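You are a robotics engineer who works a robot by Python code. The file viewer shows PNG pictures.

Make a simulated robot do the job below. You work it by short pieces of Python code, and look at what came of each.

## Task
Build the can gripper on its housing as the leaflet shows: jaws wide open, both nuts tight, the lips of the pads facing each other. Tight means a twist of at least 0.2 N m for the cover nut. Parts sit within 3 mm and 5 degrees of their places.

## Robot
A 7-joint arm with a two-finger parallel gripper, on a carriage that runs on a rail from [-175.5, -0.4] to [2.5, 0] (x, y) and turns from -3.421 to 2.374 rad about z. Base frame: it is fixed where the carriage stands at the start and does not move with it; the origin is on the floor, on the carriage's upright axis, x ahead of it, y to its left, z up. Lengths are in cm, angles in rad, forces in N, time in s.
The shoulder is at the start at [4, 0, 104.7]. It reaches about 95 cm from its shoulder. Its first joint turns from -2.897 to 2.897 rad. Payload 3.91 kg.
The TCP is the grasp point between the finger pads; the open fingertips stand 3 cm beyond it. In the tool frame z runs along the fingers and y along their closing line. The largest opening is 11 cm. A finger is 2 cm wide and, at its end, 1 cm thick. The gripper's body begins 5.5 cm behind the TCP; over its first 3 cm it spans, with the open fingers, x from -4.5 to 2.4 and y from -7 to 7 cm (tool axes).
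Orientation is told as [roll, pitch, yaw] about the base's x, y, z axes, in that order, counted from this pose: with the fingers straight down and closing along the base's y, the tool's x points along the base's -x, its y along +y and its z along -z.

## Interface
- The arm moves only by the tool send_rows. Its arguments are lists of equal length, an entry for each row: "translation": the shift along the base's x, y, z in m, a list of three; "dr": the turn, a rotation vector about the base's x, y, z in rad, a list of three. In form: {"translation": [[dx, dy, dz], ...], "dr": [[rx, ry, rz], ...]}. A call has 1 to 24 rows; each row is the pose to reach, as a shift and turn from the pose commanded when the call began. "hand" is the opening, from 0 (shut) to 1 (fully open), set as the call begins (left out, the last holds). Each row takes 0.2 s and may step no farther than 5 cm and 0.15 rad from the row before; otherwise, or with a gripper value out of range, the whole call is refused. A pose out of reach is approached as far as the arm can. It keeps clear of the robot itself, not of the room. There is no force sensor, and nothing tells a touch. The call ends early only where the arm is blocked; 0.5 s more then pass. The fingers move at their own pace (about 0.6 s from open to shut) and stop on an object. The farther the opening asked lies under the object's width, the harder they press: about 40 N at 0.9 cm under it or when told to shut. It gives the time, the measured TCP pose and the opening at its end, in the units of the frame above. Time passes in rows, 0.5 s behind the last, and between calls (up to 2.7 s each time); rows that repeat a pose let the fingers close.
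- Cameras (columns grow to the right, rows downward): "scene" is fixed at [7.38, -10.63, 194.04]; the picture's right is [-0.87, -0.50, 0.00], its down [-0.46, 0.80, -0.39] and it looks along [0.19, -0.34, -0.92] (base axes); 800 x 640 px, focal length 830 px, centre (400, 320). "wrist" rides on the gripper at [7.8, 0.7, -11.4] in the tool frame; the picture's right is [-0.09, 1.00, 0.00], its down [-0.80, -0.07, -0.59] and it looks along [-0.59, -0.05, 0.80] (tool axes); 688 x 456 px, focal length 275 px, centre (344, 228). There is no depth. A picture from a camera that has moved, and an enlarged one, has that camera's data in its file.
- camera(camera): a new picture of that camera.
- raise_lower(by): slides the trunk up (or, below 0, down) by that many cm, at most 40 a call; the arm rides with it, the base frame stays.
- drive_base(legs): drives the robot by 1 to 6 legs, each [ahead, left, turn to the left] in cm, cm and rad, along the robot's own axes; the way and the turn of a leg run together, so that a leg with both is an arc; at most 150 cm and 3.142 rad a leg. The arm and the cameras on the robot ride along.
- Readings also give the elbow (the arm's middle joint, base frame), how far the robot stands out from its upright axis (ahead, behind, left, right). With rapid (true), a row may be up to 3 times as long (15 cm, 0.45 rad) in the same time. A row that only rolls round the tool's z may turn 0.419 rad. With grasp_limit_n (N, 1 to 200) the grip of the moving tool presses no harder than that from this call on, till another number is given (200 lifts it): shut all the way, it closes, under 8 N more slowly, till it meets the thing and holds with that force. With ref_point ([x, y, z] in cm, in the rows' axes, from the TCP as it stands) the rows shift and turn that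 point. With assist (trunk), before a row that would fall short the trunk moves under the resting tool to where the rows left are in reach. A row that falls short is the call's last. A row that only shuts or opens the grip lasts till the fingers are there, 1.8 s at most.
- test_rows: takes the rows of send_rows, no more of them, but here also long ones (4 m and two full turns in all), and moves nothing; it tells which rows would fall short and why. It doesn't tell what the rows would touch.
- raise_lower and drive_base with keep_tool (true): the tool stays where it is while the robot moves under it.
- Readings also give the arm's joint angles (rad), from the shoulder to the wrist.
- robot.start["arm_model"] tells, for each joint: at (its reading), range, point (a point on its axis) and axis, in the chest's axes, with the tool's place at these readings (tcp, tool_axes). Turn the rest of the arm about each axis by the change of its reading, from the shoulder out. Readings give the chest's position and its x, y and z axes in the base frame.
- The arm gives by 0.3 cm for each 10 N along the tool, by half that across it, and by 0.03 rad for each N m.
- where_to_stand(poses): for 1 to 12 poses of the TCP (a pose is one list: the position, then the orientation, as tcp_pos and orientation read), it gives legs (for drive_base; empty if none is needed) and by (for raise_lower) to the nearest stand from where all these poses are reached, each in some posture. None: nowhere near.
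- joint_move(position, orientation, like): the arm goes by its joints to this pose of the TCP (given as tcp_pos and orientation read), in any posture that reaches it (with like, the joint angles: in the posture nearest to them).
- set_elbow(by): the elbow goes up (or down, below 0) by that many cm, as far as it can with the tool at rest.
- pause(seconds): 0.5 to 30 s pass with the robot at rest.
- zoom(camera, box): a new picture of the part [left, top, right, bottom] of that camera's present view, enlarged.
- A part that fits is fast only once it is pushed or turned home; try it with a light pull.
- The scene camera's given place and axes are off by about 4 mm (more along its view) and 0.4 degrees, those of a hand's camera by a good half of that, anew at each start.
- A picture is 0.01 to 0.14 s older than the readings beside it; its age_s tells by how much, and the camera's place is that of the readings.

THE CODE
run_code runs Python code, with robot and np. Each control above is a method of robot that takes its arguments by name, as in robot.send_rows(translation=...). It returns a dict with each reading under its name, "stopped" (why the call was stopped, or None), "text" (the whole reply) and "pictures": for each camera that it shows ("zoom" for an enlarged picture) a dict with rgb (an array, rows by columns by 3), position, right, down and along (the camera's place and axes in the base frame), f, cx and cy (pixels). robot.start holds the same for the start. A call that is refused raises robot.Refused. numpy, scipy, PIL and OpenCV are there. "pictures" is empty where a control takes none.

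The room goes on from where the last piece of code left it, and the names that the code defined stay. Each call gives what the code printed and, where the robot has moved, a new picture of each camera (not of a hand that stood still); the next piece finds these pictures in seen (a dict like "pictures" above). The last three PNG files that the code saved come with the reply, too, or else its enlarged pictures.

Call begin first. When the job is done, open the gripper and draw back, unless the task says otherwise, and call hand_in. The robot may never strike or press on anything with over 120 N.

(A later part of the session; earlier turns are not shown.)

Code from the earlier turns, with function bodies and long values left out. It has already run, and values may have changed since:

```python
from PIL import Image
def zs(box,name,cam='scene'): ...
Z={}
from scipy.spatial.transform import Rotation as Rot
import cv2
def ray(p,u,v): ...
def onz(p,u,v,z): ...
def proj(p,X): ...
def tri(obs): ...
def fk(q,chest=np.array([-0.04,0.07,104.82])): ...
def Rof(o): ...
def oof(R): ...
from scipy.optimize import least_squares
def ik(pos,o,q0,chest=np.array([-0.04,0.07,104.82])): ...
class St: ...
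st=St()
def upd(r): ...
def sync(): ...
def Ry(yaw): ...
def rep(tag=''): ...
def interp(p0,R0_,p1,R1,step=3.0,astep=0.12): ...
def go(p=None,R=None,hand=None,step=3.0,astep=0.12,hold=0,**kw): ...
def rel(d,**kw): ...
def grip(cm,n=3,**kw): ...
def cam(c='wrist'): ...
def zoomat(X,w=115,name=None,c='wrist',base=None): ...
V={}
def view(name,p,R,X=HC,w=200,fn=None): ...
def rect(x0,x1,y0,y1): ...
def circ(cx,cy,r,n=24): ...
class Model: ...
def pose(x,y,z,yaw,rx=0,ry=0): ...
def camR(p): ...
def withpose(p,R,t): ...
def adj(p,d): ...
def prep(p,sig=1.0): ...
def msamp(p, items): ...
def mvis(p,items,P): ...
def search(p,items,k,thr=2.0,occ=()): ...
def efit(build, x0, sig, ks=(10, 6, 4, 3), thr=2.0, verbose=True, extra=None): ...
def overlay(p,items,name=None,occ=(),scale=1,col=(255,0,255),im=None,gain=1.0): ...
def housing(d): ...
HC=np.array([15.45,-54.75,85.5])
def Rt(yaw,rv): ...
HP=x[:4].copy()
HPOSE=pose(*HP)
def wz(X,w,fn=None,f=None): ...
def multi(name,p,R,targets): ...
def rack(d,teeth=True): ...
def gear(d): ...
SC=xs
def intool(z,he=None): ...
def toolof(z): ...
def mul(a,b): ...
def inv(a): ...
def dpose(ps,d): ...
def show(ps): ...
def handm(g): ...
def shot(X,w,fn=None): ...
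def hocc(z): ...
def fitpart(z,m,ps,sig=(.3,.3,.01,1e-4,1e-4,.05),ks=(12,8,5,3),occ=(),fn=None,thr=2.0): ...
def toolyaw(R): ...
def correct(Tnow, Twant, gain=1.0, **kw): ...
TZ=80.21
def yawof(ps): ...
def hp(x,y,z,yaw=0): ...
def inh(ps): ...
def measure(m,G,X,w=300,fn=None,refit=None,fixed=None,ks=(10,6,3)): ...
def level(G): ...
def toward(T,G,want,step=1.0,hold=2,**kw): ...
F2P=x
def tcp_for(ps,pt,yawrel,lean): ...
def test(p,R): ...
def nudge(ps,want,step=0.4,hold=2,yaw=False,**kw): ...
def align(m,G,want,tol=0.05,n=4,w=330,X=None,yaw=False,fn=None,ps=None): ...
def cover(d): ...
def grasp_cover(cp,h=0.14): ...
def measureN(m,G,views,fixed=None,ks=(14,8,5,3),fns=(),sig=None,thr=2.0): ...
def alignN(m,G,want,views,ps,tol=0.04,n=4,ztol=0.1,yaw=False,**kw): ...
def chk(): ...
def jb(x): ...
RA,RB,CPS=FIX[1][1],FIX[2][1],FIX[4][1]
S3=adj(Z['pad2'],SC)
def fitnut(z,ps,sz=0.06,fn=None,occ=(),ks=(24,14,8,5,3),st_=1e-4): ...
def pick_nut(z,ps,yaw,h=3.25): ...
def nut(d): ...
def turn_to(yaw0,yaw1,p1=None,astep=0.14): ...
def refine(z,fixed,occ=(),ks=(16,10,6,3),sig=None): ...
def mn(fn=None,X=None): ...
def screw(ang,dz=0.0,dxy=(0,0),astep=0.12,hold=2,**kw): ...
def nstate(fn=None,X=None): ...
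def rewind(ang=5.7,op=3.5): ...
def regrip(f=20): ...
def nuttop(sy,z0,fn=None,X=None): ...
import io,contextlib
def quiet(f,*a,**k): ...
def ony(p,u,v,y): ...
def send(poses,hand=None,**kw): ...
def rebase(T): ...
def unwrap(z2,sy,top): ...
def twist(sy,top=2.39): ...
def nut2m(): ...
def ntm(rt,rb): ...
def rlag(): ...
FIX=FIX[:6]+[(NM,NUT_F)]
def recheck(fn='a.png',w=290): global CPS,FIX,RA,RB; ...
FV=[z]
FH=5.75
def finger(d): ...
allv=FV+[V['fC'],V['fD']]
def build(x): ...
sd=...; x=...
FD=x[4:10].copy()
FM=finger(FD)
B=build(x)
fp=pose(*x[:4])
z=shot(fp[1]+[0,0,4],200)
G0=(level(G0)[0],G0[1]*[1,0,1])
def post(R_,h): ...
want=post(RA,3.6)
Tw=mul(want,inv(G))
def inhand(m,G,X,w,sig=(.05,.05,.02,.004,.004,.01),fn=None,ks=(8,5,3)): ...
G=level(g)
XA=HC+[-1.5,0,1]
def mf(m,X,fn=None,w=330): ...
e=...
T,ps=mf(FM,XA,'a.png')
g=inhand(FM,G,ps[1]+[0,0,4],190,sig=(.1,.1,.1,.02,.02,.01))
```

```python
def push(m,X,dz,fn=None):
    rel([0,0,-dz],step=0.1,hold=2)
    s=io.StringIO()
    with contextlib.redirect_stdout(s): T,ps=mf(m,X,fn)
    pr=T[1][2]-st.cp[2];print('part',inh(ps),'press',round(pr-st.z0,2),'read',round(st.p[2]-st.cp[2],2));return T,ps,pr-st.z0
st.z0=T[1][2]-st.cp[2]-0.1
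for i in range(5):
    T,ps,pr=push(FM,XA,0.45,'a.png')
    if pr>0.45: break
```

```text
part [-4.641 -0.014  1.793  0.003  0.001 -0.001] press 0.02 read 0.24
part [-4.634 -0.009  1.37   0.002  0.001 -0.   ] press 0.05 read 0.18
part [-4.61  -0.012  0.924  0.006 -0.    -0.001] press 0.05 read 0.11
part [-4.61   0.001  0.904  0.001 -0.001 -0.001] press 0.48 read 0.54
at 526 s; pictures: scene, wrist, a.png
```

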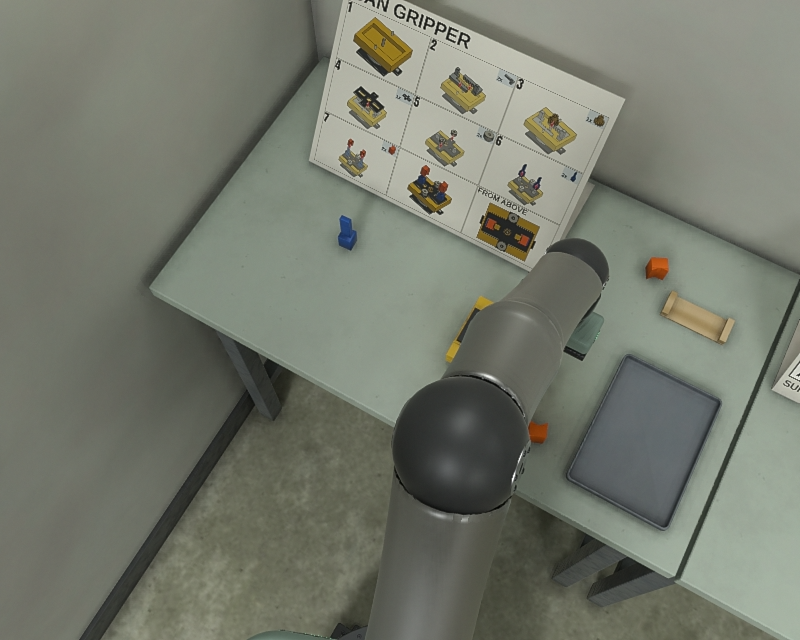

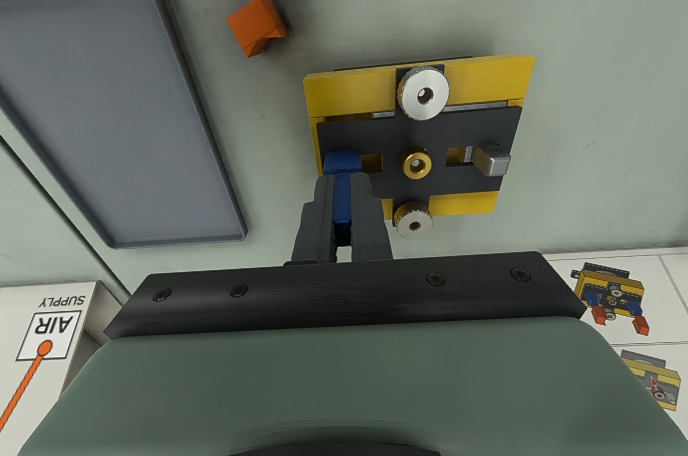

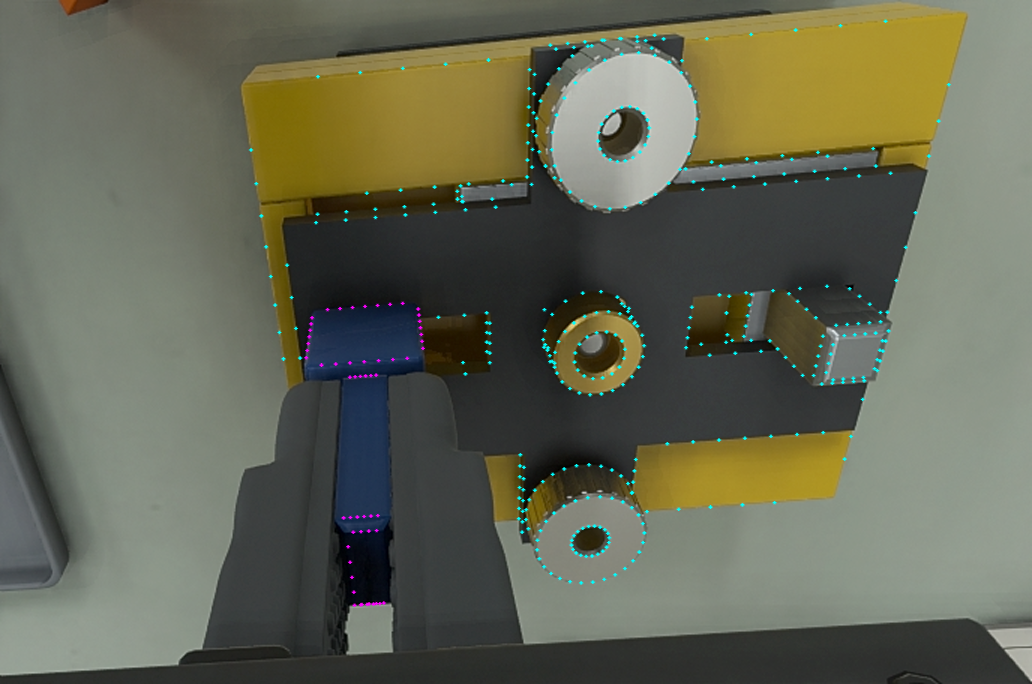

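```python
for i in range(3):
    T,ps,pr=push(FM,XA,0.3,'a.png')
    if pr>1.1: break
g=inhand(FM,G,ps[1]+[0,0,4],190,sig=(.1,.1,.1,.02,.02,.01),fn='b.png',ks=(12,8,5,3))
```

```text
part [-4.61  -0.002  0.902  0.002 -0.001 -0.001] press 0.78 read 0.84
part [-4.61  -0.002  0.903  0.002 -0.001 -0.001] press 1.08 read 1.14
part [-4.61  -0.002  0.901  0.001 -0.001 -0.001] press 1.38 read 1.44
n [60] med [0.4]
in hand [0.131 0.068 5.822] [-0.022  0.001  0.001]
at 529 s; pictures: scene, wrist, a.png, b.png
```

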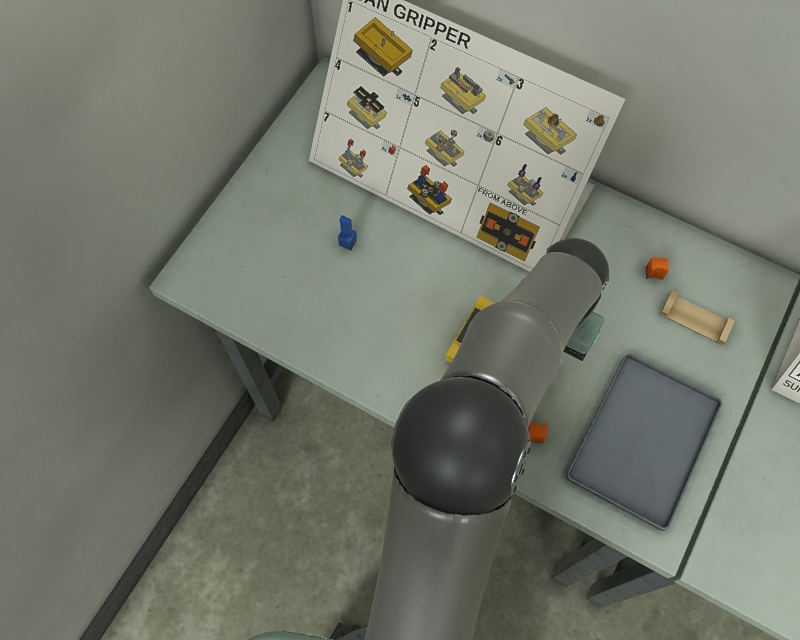

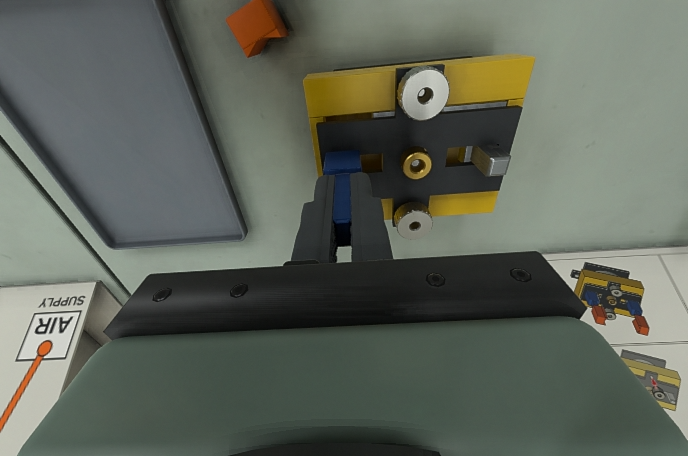

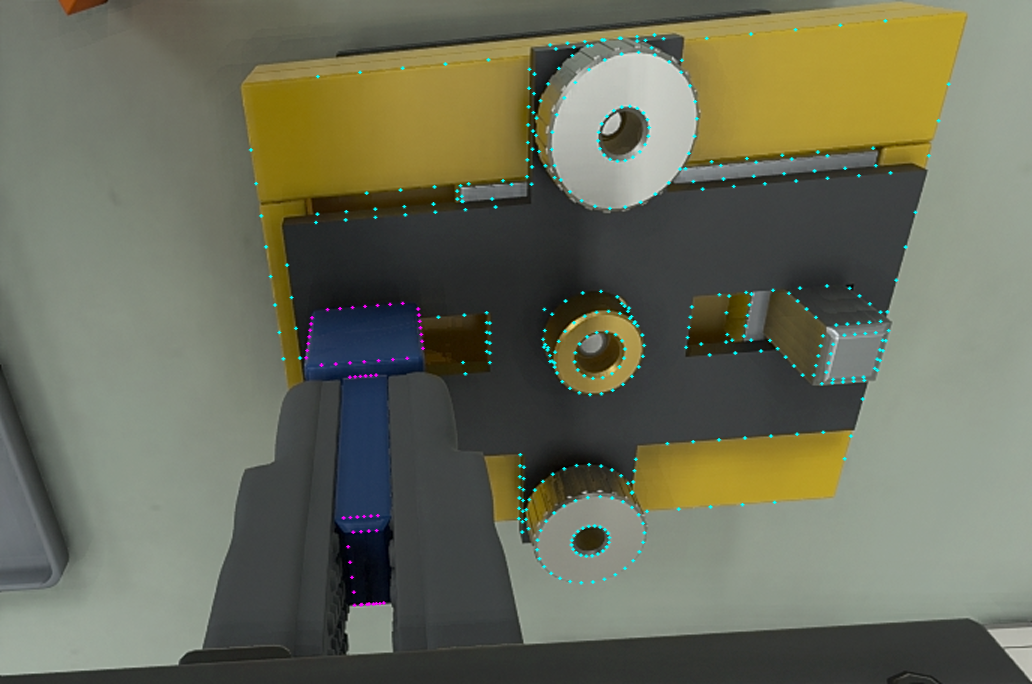

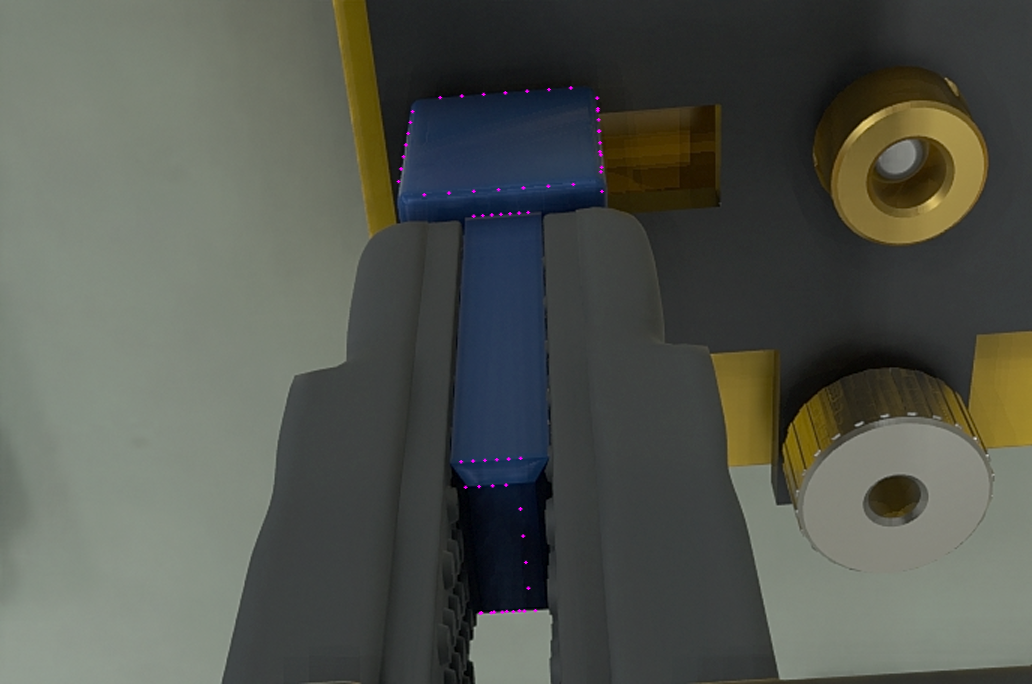

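```python
rel([0,0,1.38],step=0.25,hold=1);T,ps,pr=push(FM,XA,0.0)
T,ps,pr=push(FM,XA,-0.15)
T,ps,pr=push(FM,XA,-0.15,'a.png')
```

```text
part [-4.617 -0.006  0.935  0.004 -0.001 -0.001] press 0.03 read 0.08
part [-4.617 -0.015  0.946  0.009 -0.002 -0.001] press -0.11 read -0.05
part [-4.626 -0.017  1.297  0.002  0.002 -0.001] press 0.09 read 0.09
at 533 s; pictures: scene, wrist, a.png
```

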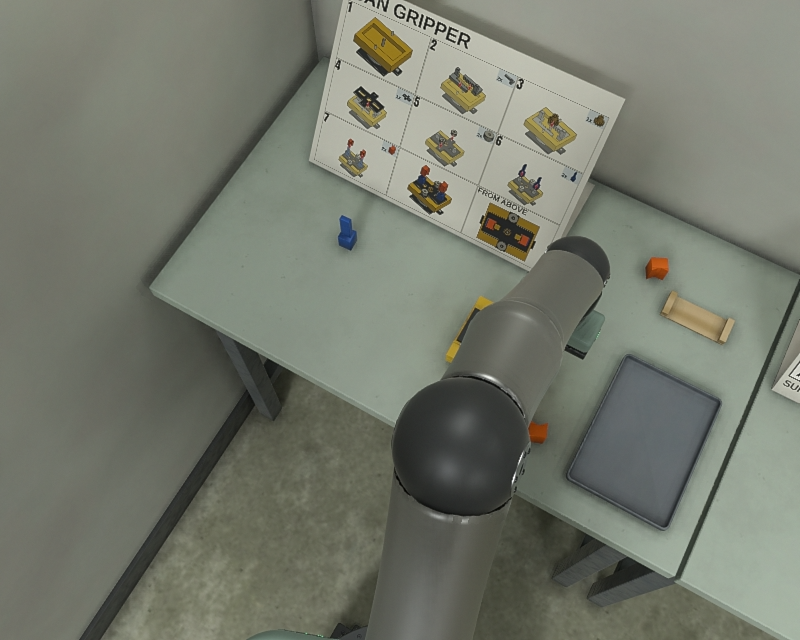

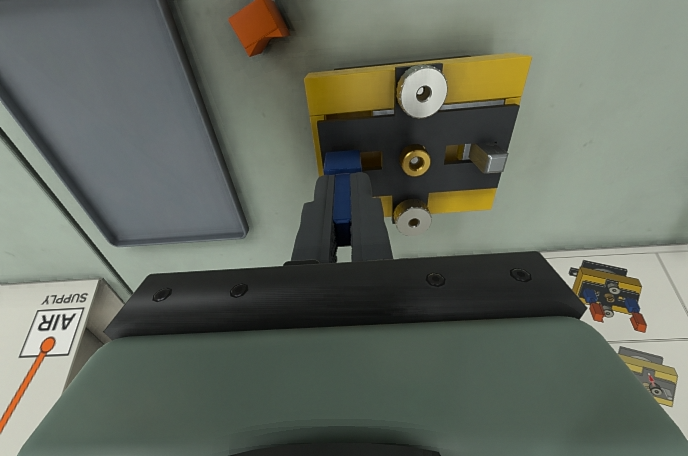

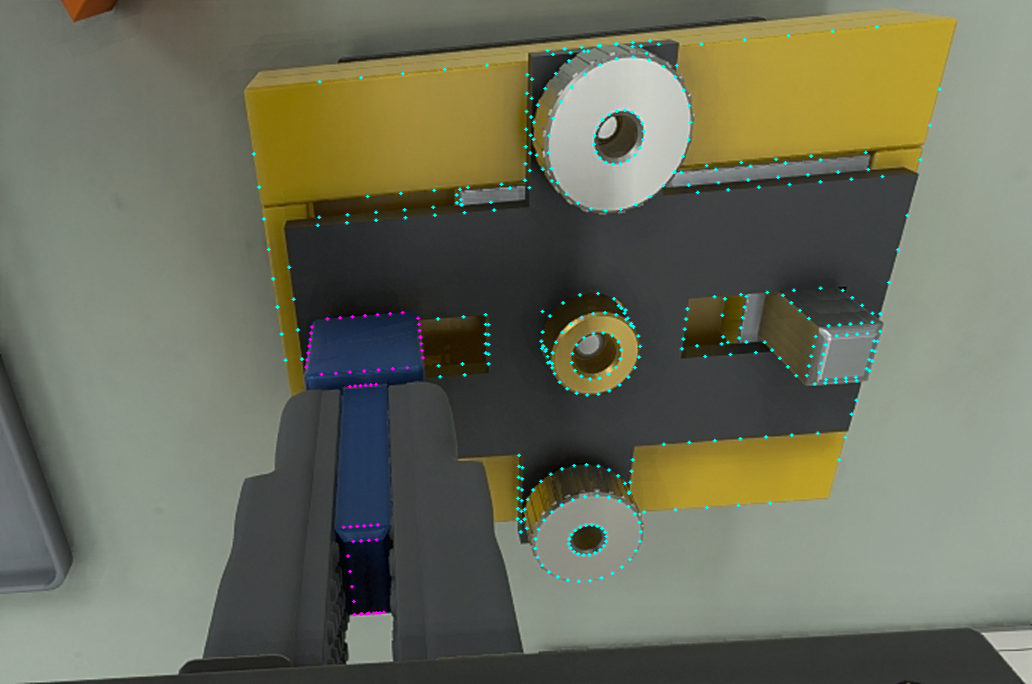

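```python
LF=robot.zoom(camera='scene',box=[395,160,465,216])['pictures']['zoom']
Image.fromarray(cv2.resize((255*(LF['rgb']/255.)**.7).astype(np.uint8),None,fx=1.5,fy=1.5,interpolation=cv2.INTER_CUBIC)).save('a.png')
```

```text
at 533 s; pictures: a.png
```

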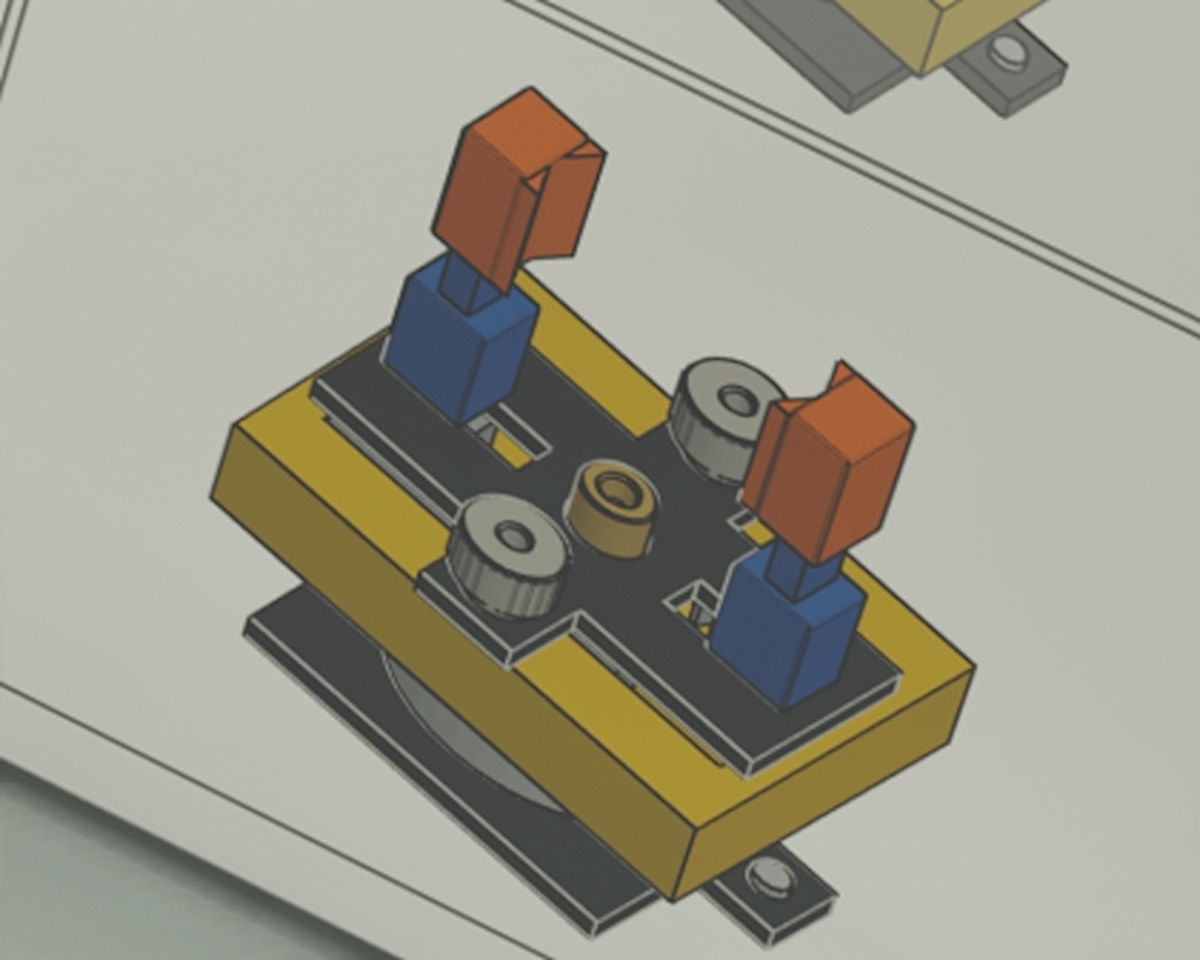

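```python
def pts(x):
    hb,x0,z0,b,bh,pz0,pz1,pa,pb,pw=x
    L=[((-6.57,-5.18,0),(235,425)),((6.57,-5.18,0),(695,828)),((6.57,5.18,0),(976,666)),
    ((-6.57,-5.18,-hb),(211,497)),((6.57,-5.18,-hb),(672,902)),((6.57,5.18,-hb),(948,742)),
    ((-6.19,-2.8,.6),(316,381)),((6.19,-2.8,.6),(750,760)),((6.19,2.8,.6),(899,677)),((-1.3,-5.4,.6),(420,572)),((1.3,-5.4,.6),(511,651)),((1.3,-2.8,.6),(579,612)),
    ((0,-4.2,2.4),(515,536)),((0,4.2,2.4),(737,400)),((0,0,1.81),(619,490)),
    ((x0+b,-b,z0+bh),(811,628)),((x0-b,-b,z0+bh),(735,563)),((x0+b,b,z0+bh),(867,595)),((x0+b,-b,z0),(784,708)),((x0-b,-b,z0),(710,643)),((x0+b,b,z0),(839,676)),
    ((-x0+b,-b,z0+bh),(485,342)),((-x0-b,-b,z0+bh),(409,277)),((-x0+b,b,z0+bh),(538,309)),((-x0+b,-b,z0),(460,422)),((-x0-b,-b,z0),(384,358)),((-x0+b,b,z0),(513,391)),
    ((x0+pa,-pw,pz1),(850,462)),((x0+pa,pw,pz1),(914,426)),((x0-pb,pw,pz1),(852,373)),((x0-pb,-pw,pz1),(789,410)),((x0+pa,-pw,pz0),(818,565)),((x0+pa,pw,pz0),(881,528)),
    ((-x0-pa,-pw,pz1),(464,129)),((-x0-pa,pw,pz1),(531,87)),((-x0+pb,pw,pz1),(588,139)),((-x0+pb,-pw,pz1),(523,179)),((-x0-pa,-pw,pz0),(433,231))]
    return np.array([l[0] for l in L]),np.array([l[1] for l in L],float)
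x0=np.array([2.2,4.6,0.8,1.1,2.7,5.3,8.7,0.9,0.9,1.25])
X,U=pts(x0);Aff=np.linalg.lstsq(np.c_[X,np.ones(len(X))],U,rcond=None)[0]
def f(p):
    X,U=pts(p[:10]);A=p[10:18].reshape(4,2);w=1+X@p[18:21]
    return ((np.c_[X,np.ones(len(X))]@A)/w[:,None]-U).ravel()
s=least_squares(f,np.r_[x0,Aff.ravel(),0,0,0]);sd=np.sqrt(np.diag(np.linalg.inv(s.jac.T@s.jac)))*np.std(s.fun)
for n,v,e in zip('hb x0 z0 b bh pz0 pz1 pa pb pw'.split(),s.x,sd): print(n,round(v,2),'+-',round(e,2))
print(np.std(s.fun))
```

```text
hb 2.33 +- 0.05
x0 4.62 +- 0.01
z0 0.93 +- 0.02
b 1.05 +- 0.01
bh 2.55 +- 0.04
pz0 5.29 +- 0.06
pz1 8.52 +- 0.1
pa 0.81 +- 0.02
pb 0.87 +- 0.02
pw 1.2 +- 0.01
1.1524819170686036
at 533 s; pictures: none, as the robot has not moved
```

```python
T,ps,pr=push(FM,XA,0.7);T,ps,pr=push(FM,XA,0.5)
rel([0,0,pr-0.1],step=0.25,hold=1);grip(2.2,3);rel([0,0,6.5],step=1.0)
FA=hp(-4.62,-0.02,0.9);FIX=FIX[:7]+[(FM,FA)]
yaw=F2P[3]-np.pi/2
go([30,-55,99],-2.4,hand=3.0/11);go([F2P[0],F2P[1],96],yaw);go([F2P[0],F2P[1],92],step=1.5,hold=2);rep()
fp=pose(F2P[0],F2P[1],TZ,F2P[3])
z=shot(fp[1]+[0,0,4.2],170);fp=fitpart(z,FM,fp,sig=(.3,.3,.06,1e-4,1e-4,.03),ks=(24,14,8,4),fn='b.png');print(show(fp));T=toolof(z);print(oof(T[0]).round(3))
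```

```text
part [-4.618 -0.022  0.883  0.002  0.    -0.001] press 0.38 read 0.51
part [-4.619 -0.025  0.871  0.001 -0.    -0.001] press 0.87 read 0.99
 tcp [ 44.5  -60.39  92.15] o [ 0.     0.    -3.101] gap 3.0 | cmd [ 44.76 -60.41  92.  ] [ 0.     0.    -3.104] t 545.0
n [128] med [0.58]
[ 44.759 -60.276  80.212  -0.     -0.     -1.532]
[ 0.001 -0.002 -3.103]
at 545 s; pictures: scene, wrist, b.png
```

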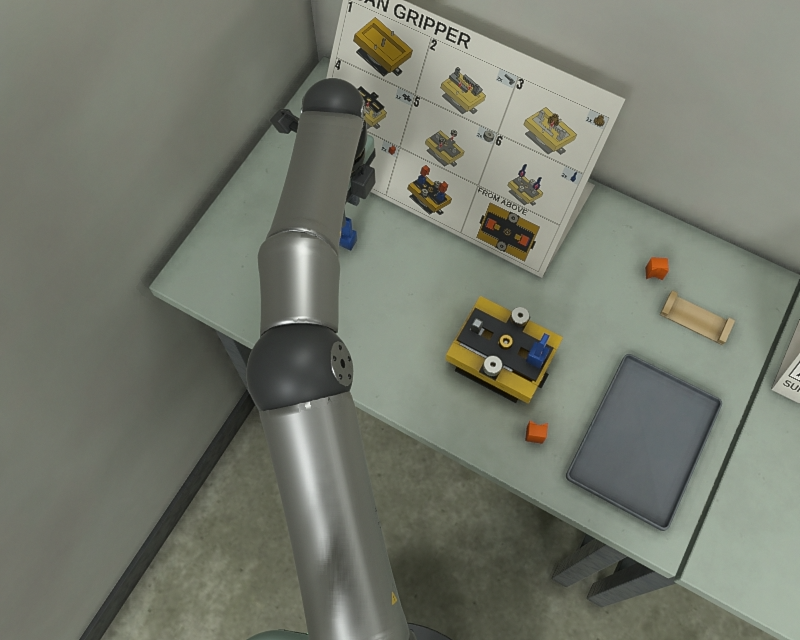

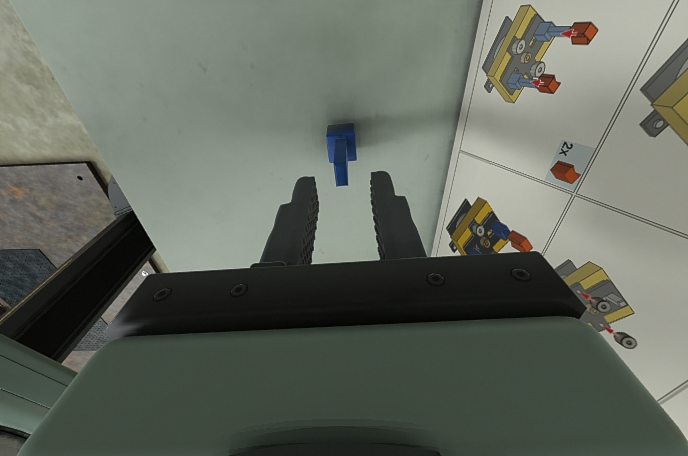

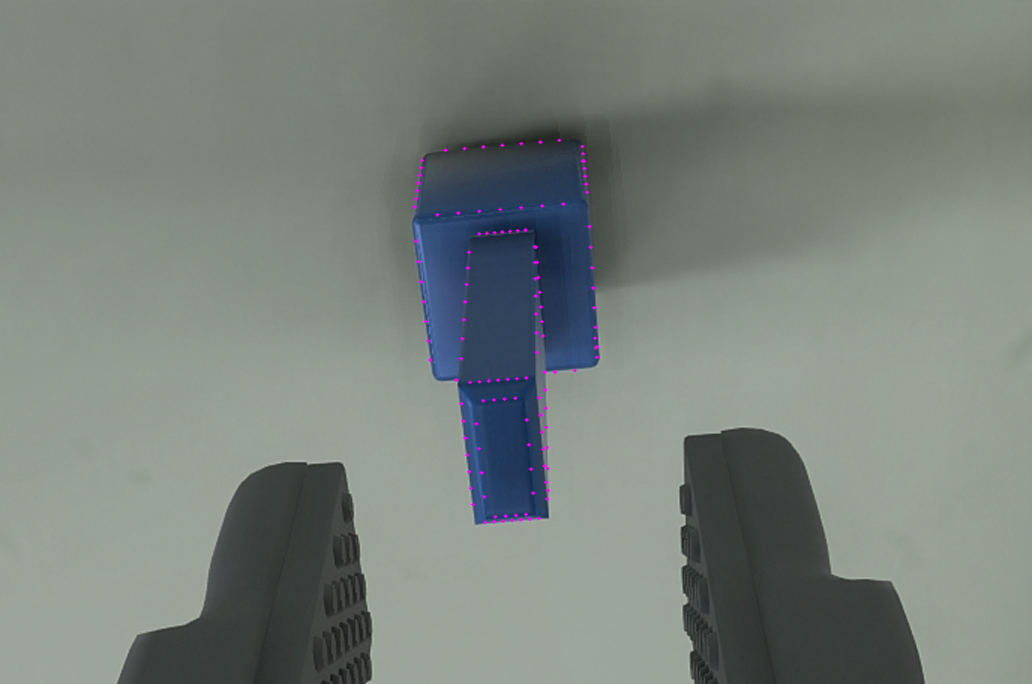

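```python
rebase(T);FH=5.9
go(fp[1]+[0,0,6.8],yawof(fp)-np.pi/2,step=0.8,hold=2)
for i in range(3):
    z=shot(fp[1]+[0,0,4],200);fp=fitpart(z,FM,pose(*fp[1][:2],TZ,yawof(fp)),sig=(.3,.3,.08,1e-4,1e-4,.02),ks=(16,10,6,3));T=toolof(z);e=T[1]-fp[1]-[0,0,FH];print(show(fp),e.round(2),st.p)
    if (np.abs(e[:2]).max()<0.13 and -0.1<e[2]<0.15) or i==2: break
    go(st.cp-e*(1 if i==0 else .7),step=0.5,hold=2)
assert e[2]>-0.16
G0=level(mul(inv(T),fp));G0=(G0[0],G0[1]*[1,0,1]+[0,0.04,0])
grip(1.4,2);grip(0,5,grasp_limit_n=200);rep()
rel([0,0,1.0],step=0.5);go([st.cp[0],st.cp[1],95],step=2);go([38,-56,100],-2.4)
want=post(RB,3.6);Tw=mul(want,inv(G0));go([Tw[1][0]+1,Tw[1][1],100],Tw[0]);go(Tw[1],Tw[0],step=0.8,hold=2);rep()
G=level(inhand(FM,G0,want[1]+[0,0,4],190,fn='b.png'))
XB=HC+[1.5,0,1];T,ps=mf(FM,XB,'a.png');print(inh(RB))
```

```text
n [121] med [0.54]
[ 44.856 -60.275  80.262   0.     -0.     -1.53 ] [-0.04  0.06  0.79] [ 44.73 -60.18  86.81]
n [123] med [0.55]
[ 44.811 -60.365  80.296   0.     -0.     -1.529] [-0.01  0.06  0.09] [ 44.63 -60.2   86.23]
 tcp [ 44.63 -60.21  86.23] o [-0.005  0.005 -3.102] gap 0.7 | cmd [ 44.8  -60.34  86.22] [ 0.     0.    -3.103] t 550.0
 tcp [ 19.88 -54.66  94.97] o [-0.001  0.003 -1.581] gap 0.7 | cmd [ 20.06 -54.82  95.12] [ 0.     0.    -1.575] t 557.7
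n [57] med [0.36]
in hand [-0.021  0.041  5.987] [-0.003 -0.003  0.002]
n [459] med [0.41]
part in housing [ 4.687  0.019  3.552  0.003  0.004 -0.011] G [-0.021  0.041  5.987] camfix [-0.01 -0.11 -0.08]
[ 4.615 -0.017 -1.19   0.     0.     3.142]
at 558 s; pictures: scene, wrist, b.png, a.png
```

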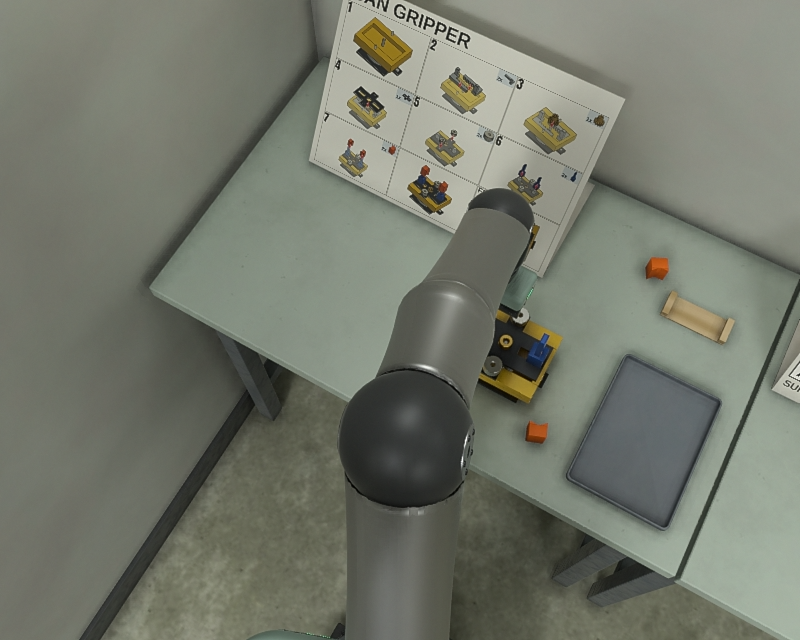

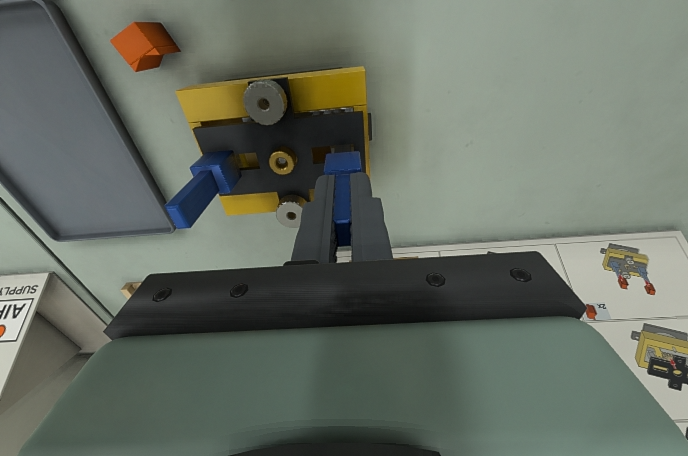

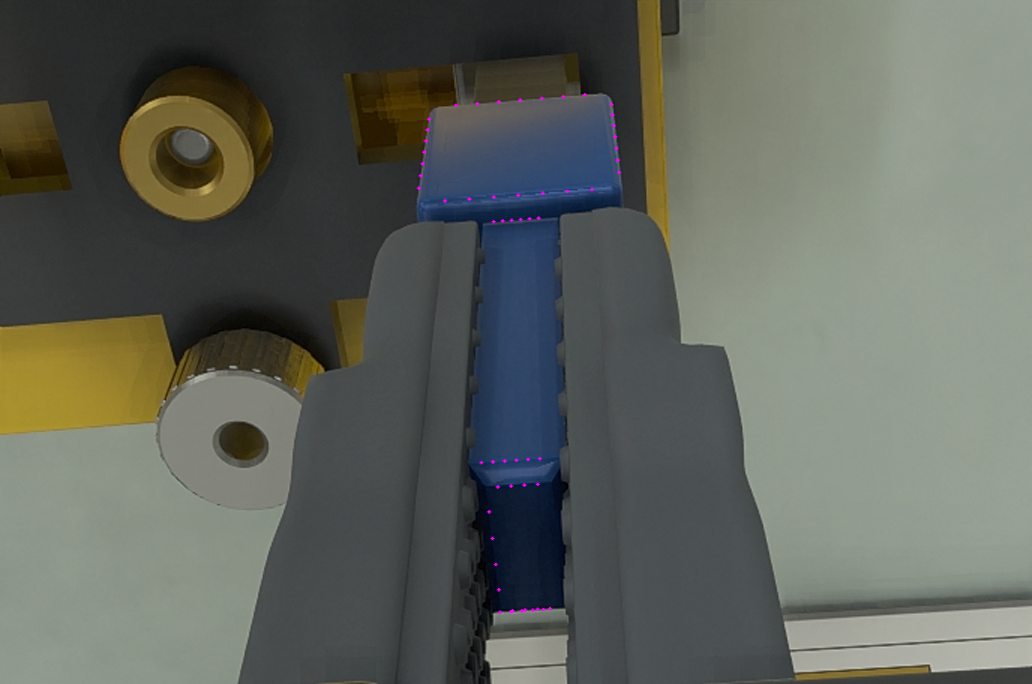

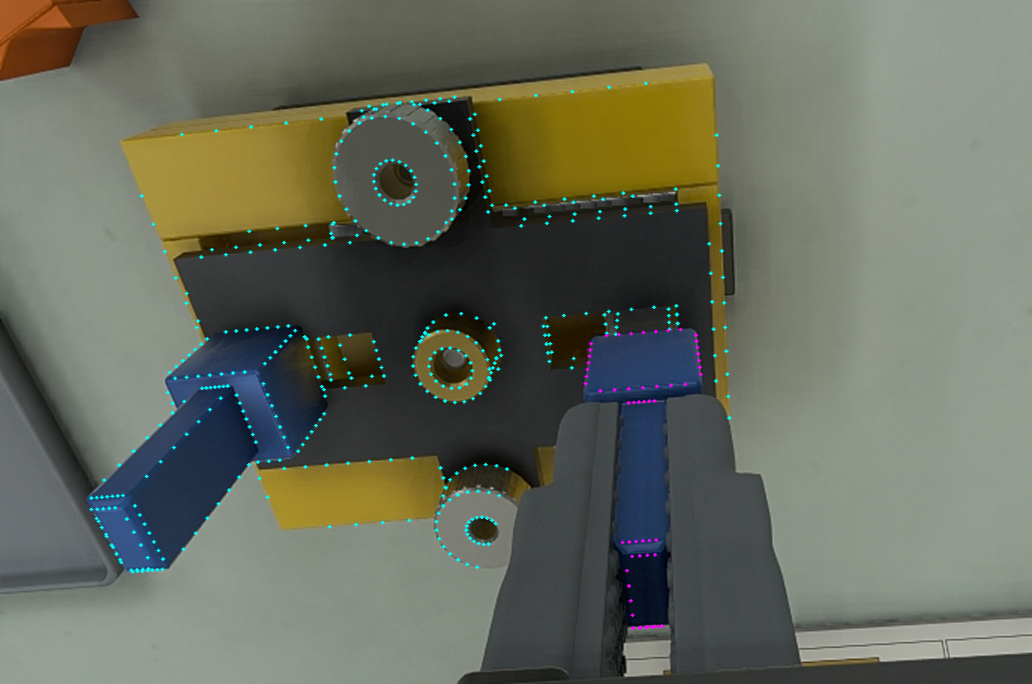

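```python
rebase(T);go(st.cp+post(RB,3.0)[1]-ps[1],mul(post(RB,0),inv(G))[0],step=0.3,hold=2);T,ps=mf(FM,XB)
e=ps[1]-post(RB,0)[1];print(e.round(2))
if np.abs(e[:2]).max()>0.09:
    rel([-0.6*e[0],-0.6*e[1],0],hold=2);T,ps=mf(FM,XB);e=ps[1]-post(RB,0)[1];print(e.round(2))
rel([-0.5*e[0],-0.5*e[1],0],hold=0);st.z0=0.0
T,ps,pr=push(FM,XB,e[2]-2.2)
assert inh(ps)[2]<2.45
for i in range(7):
    T,ps,pr=push(FM,XB,0.45,'a.png')
    if pr>0.7: break
```

```text
n [461] med [0.45]
part in housing [ 4.629 -0.015  3.028  0.002  0.002  0.005] G [-0.021  0.041  5.987] camfix [-0.01 -0.05  0.06]
[0.01 0.   3.03]
part [ 4.568 -0.05   2.067  0.003  0.001  0.004] press -0.11 read -0.17
part [ 4.567 -0.048  1.762  0.003  0.003  0.005] press 0.04 read 0.04
part [4.541 0.022 1.283 0.003 0.002 0.004] press 0.01 read -0.07
part [ 4.576 -0.038  0.896  0.002  0.003  0.005] press 0.07 read 0.02
part [ 4.575 -0.045  0.889  0.004  0.002  0.005] press 0.52 read 0.46
part [ 4.576 -0.048  0.887  0.004  0.002  0.005] press 0.97 read 0.91
at 569 s; pictures: scene, wrist, a.png
```

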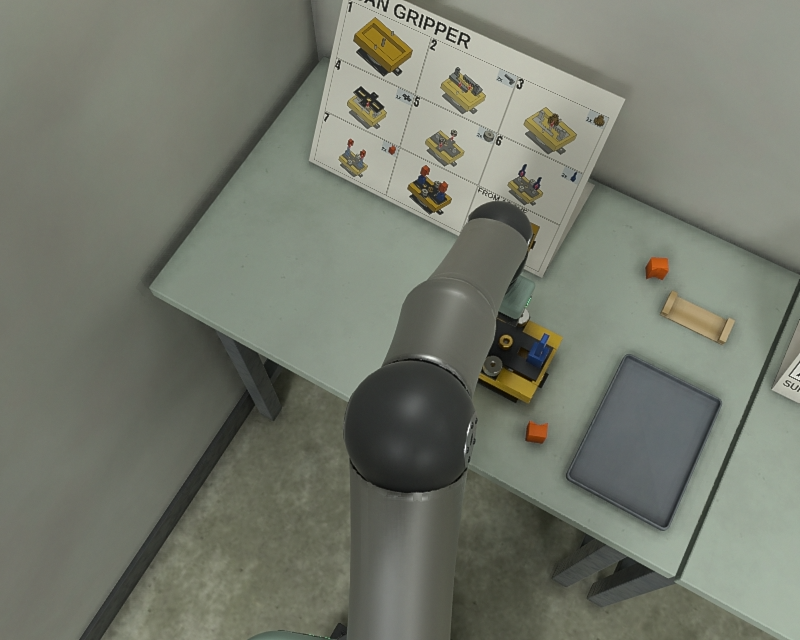

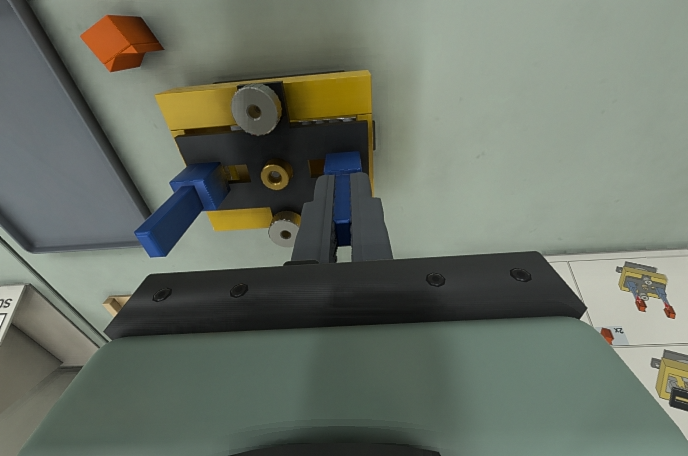

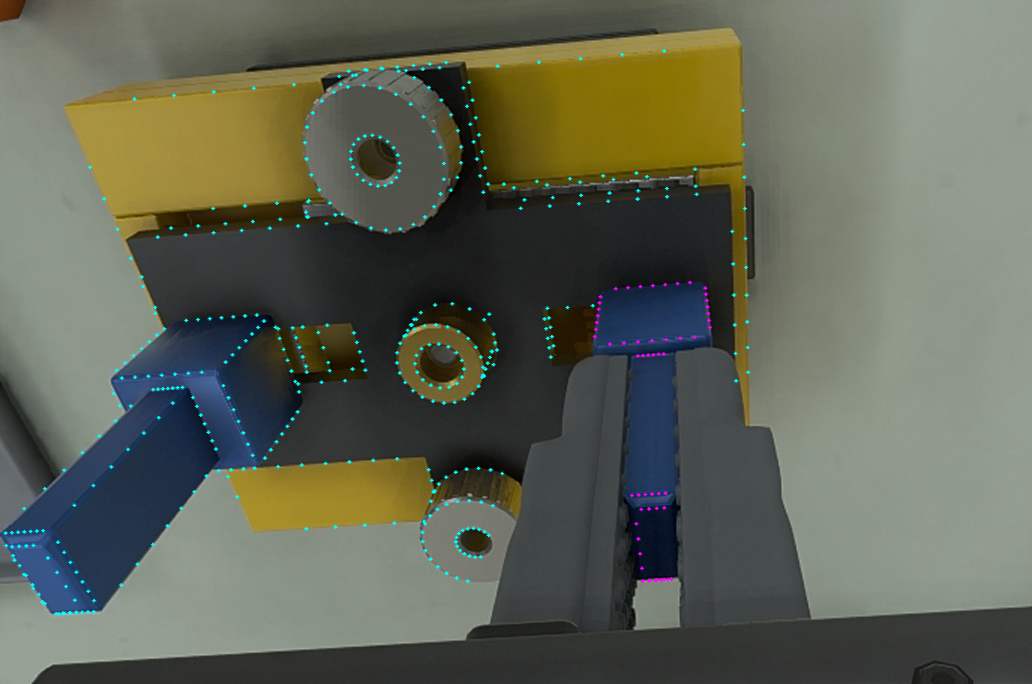

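```python
rel([0.05,0,pr-0.15],step=0.25,hold=1);rel([0.1,0,0],hold=2);T,ps,pr=push(FM,XB,0.0);rel([-0.08,0,0.1],hold=1)
grip(2.2,3);rel([0,0,6.5],step=1.0)
FB=hp(4.61,-0.03,0.9);FIX=FIX[:8]+[(FM,FB)]
S4=adj(Z['pad1'],SC)
c=[onz(S4,u,v,TZ+3.3) for u,v in [(353,332),(461,348),(466,279),(359,264)]];print(np.round(c,2));PD1=np.mean(c,0)
c2=[onz(S3,u,v,TZ+3.3) for u,v in [(515,147),(602,151),(604,204),(517,199)]];print(np.round(c2,2));PD2=np.mean(c2,0)
go([12,-46,101],-np.pi/2,hand=1.0)
X=PD1-[0,0,1.5]
multi('H',[3,-49,97],-np.pi/2,{'p':(X,115,'a.png')})
multi('I',[-1,-45,95],0.0,{'p':(X,115,'b.png')})
```

```text
part [ 4.632 -0.049  0.917 -0.004  0.005  0.007] press 0.18 read 0.07
[[  6.94 -45.57  83.51]
 [  4.64 -46.44  83.51]
 [  5.24 -47.95  83.51]
 [  7.52 -47.07  83.51]]
[[  2.95 -79.04  83.51]
 [  0.78 -80.12  83.51]
 [  0.1  -78.6   83.51]
 [  2.27 -77.56  83.51]]
H tcp [  2.54 -49.01  97.01] o [ 0.    -0.001 -1.564] gap 11.0 | cmd [  3. -49.  97.] [ 0.     0.    -1.571] t 577.7
I tcp [ -1.23 -45.04  95.03] o [ 0.    -0.006  0.007] gap 11.0 | cmd [ -1. -45.  95.] [0. 0. 0.] t 581.0
at 581 s; pictures: scene, wrist, a.png, b.png
```

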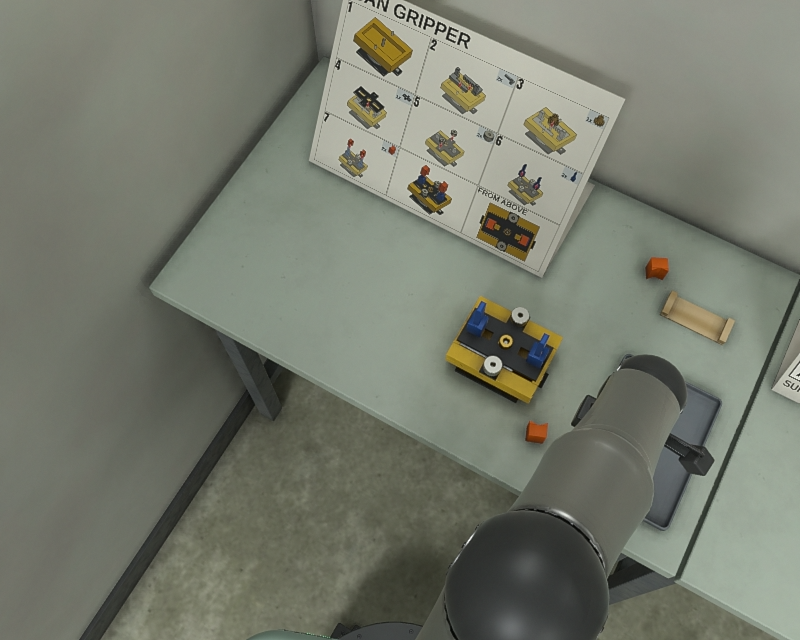

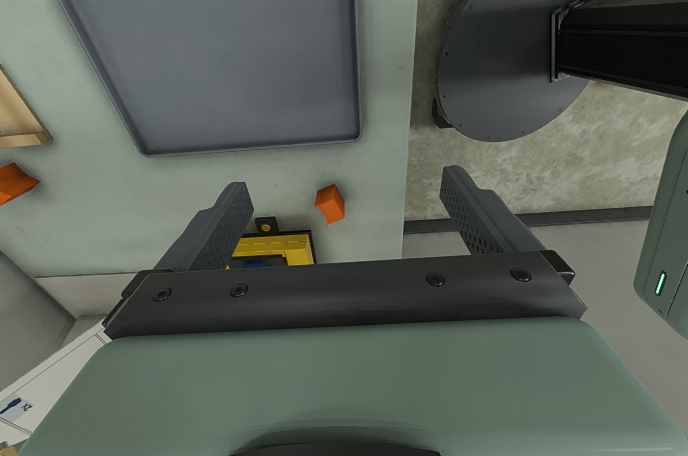

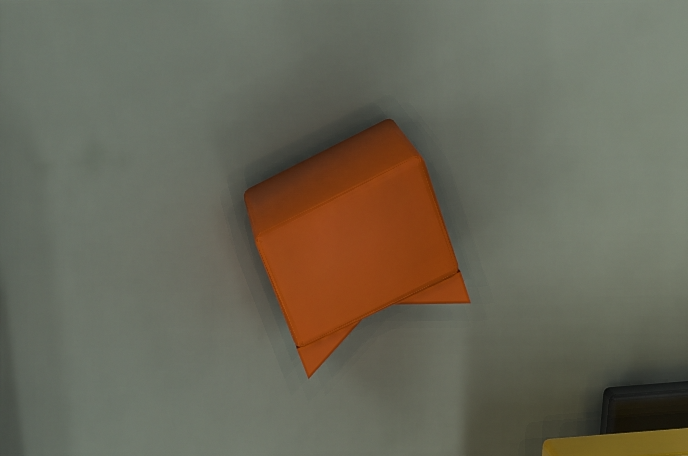

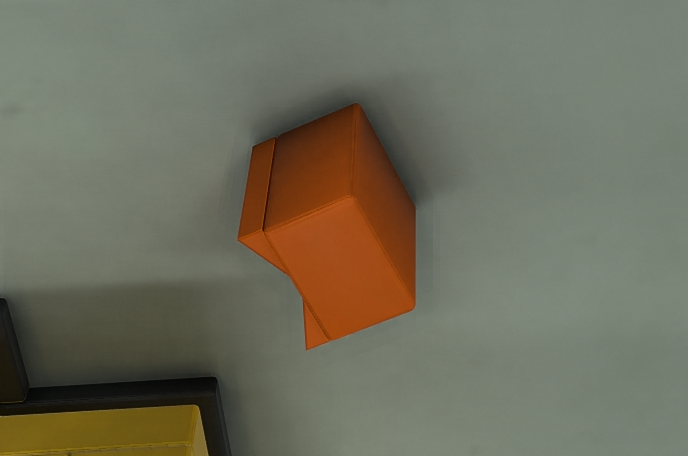

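```python
def pad(d):
    a,w,h,lx,ly=d;m=Model()
    r=rect(-a,a,-w,w);m.solid(r,0,h);m.loop(r,h,8)
    m.line([-a,-w,0],[-a,w,0]);m.verts(r[[0,3]],0,h,6)
    for s in(-1,1):
        t=np.array([[a,s*w],[a+lx,s*w],[a,s*ly]]);m.solid(t,0,h)
        m.line([-a,s*w,0],[a+lx,s*w,0]);m.line([a,s*w,h],[a+lx,s*w,h],3);m.line([a+lx,s*w,h],[a,s*ly,h],5);m.line([a+lx,s*w,0],[a,s*ly,0],5);m.line([a+lx,s*w,0],[a+lx,s*w,h],6)
    return m
pv=[V['pH'],V['pI']]
for v in pv: prep(v)
print(tri([(pv[0],308,378),(pv[1],238,238)]),tri([(pv[0],470,302),(pv[1],306,349)]))
def build(x):
    it=[(pad(x[4:9]),pose(*x[:4]))]
    return [(adj(pv[0],np.r_[x[9:12],0,0,0]),it),(adj(pv[1],np.r_[x[12:15],0,0,0]),it),(adj(S4,np.r_[x[15:17],0,0,0,0]),it)]
x,sd=efit(build,np.r_[PD1[:2],TZ,-1.198,0.83,1.22,3.3,0.45,0.3,np.zeros(8)],np.r_[.2,.2,.01,.03,.05,.05,.2,.05,.1,[.09]*6,.04,.04],ks=(20,12,8,5,3))
print(x[:9].round(3),sd[:9].round(3),x[9:].round(2));PDD=x[4:9].copy();PM=pad(PDD);pp=pose(*x[:4])
B=build(x);Image.fromarray(np.hstack([overlay(*B[0]),overlay(*B[1])])).save('a.png')
grip(4.0,3);go([3,-45,95],x[3]);go(pp[1]+[0,0,9],step=1.5,hold=2);rep()
z=shot(pp[1]+[0,0,1.8],125);pp=fitpart(z,PM,pp,sig=(.3,.3,.06,1e-4,1e-4,.03),ks=(30,18,10,5,3),fn='b.png');print(show(pp));T=toolof(z);print(oof(T[0]).round(3))
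```

```text
(array([  5.33731172, -48.40585157,  83.34698063]), [array([-1.3, -5.8]), array([-4.7,  1.8])]) (array([  7.66217164, -47.53787718,  83.36472755]), [array([-1. , -5.4]), array([-3.9,  1.5])])
n [69, 80, 82] med [0.38, 0.6, 0.4]
[  6.085 -46.769  80.209  -1.214   0.824   1.228   3.303   0.455   0.274] [0.034 0.036 0.01  0.004 0.006 0.005 0.034 0.016 0.037] [ 0.02 -0.07 -0.02 -0.06  0.09 -0.05  0.01  0.01]
 tcp [  5.91 -46.74  89.28] o [ 0.    -0.002 -1.206] gap 3.98 | cmd [  6.08 -46.77  89.21] [ 0.     0.    -1.214] t 586.4
n [65] med [0.41]
[  6.031 -46.584  80.181   0.     -0.     -1.217]
[ 0.002  0.    -1.208]
at 586 s; pictures: scene, wrist, a.png, b.png
```

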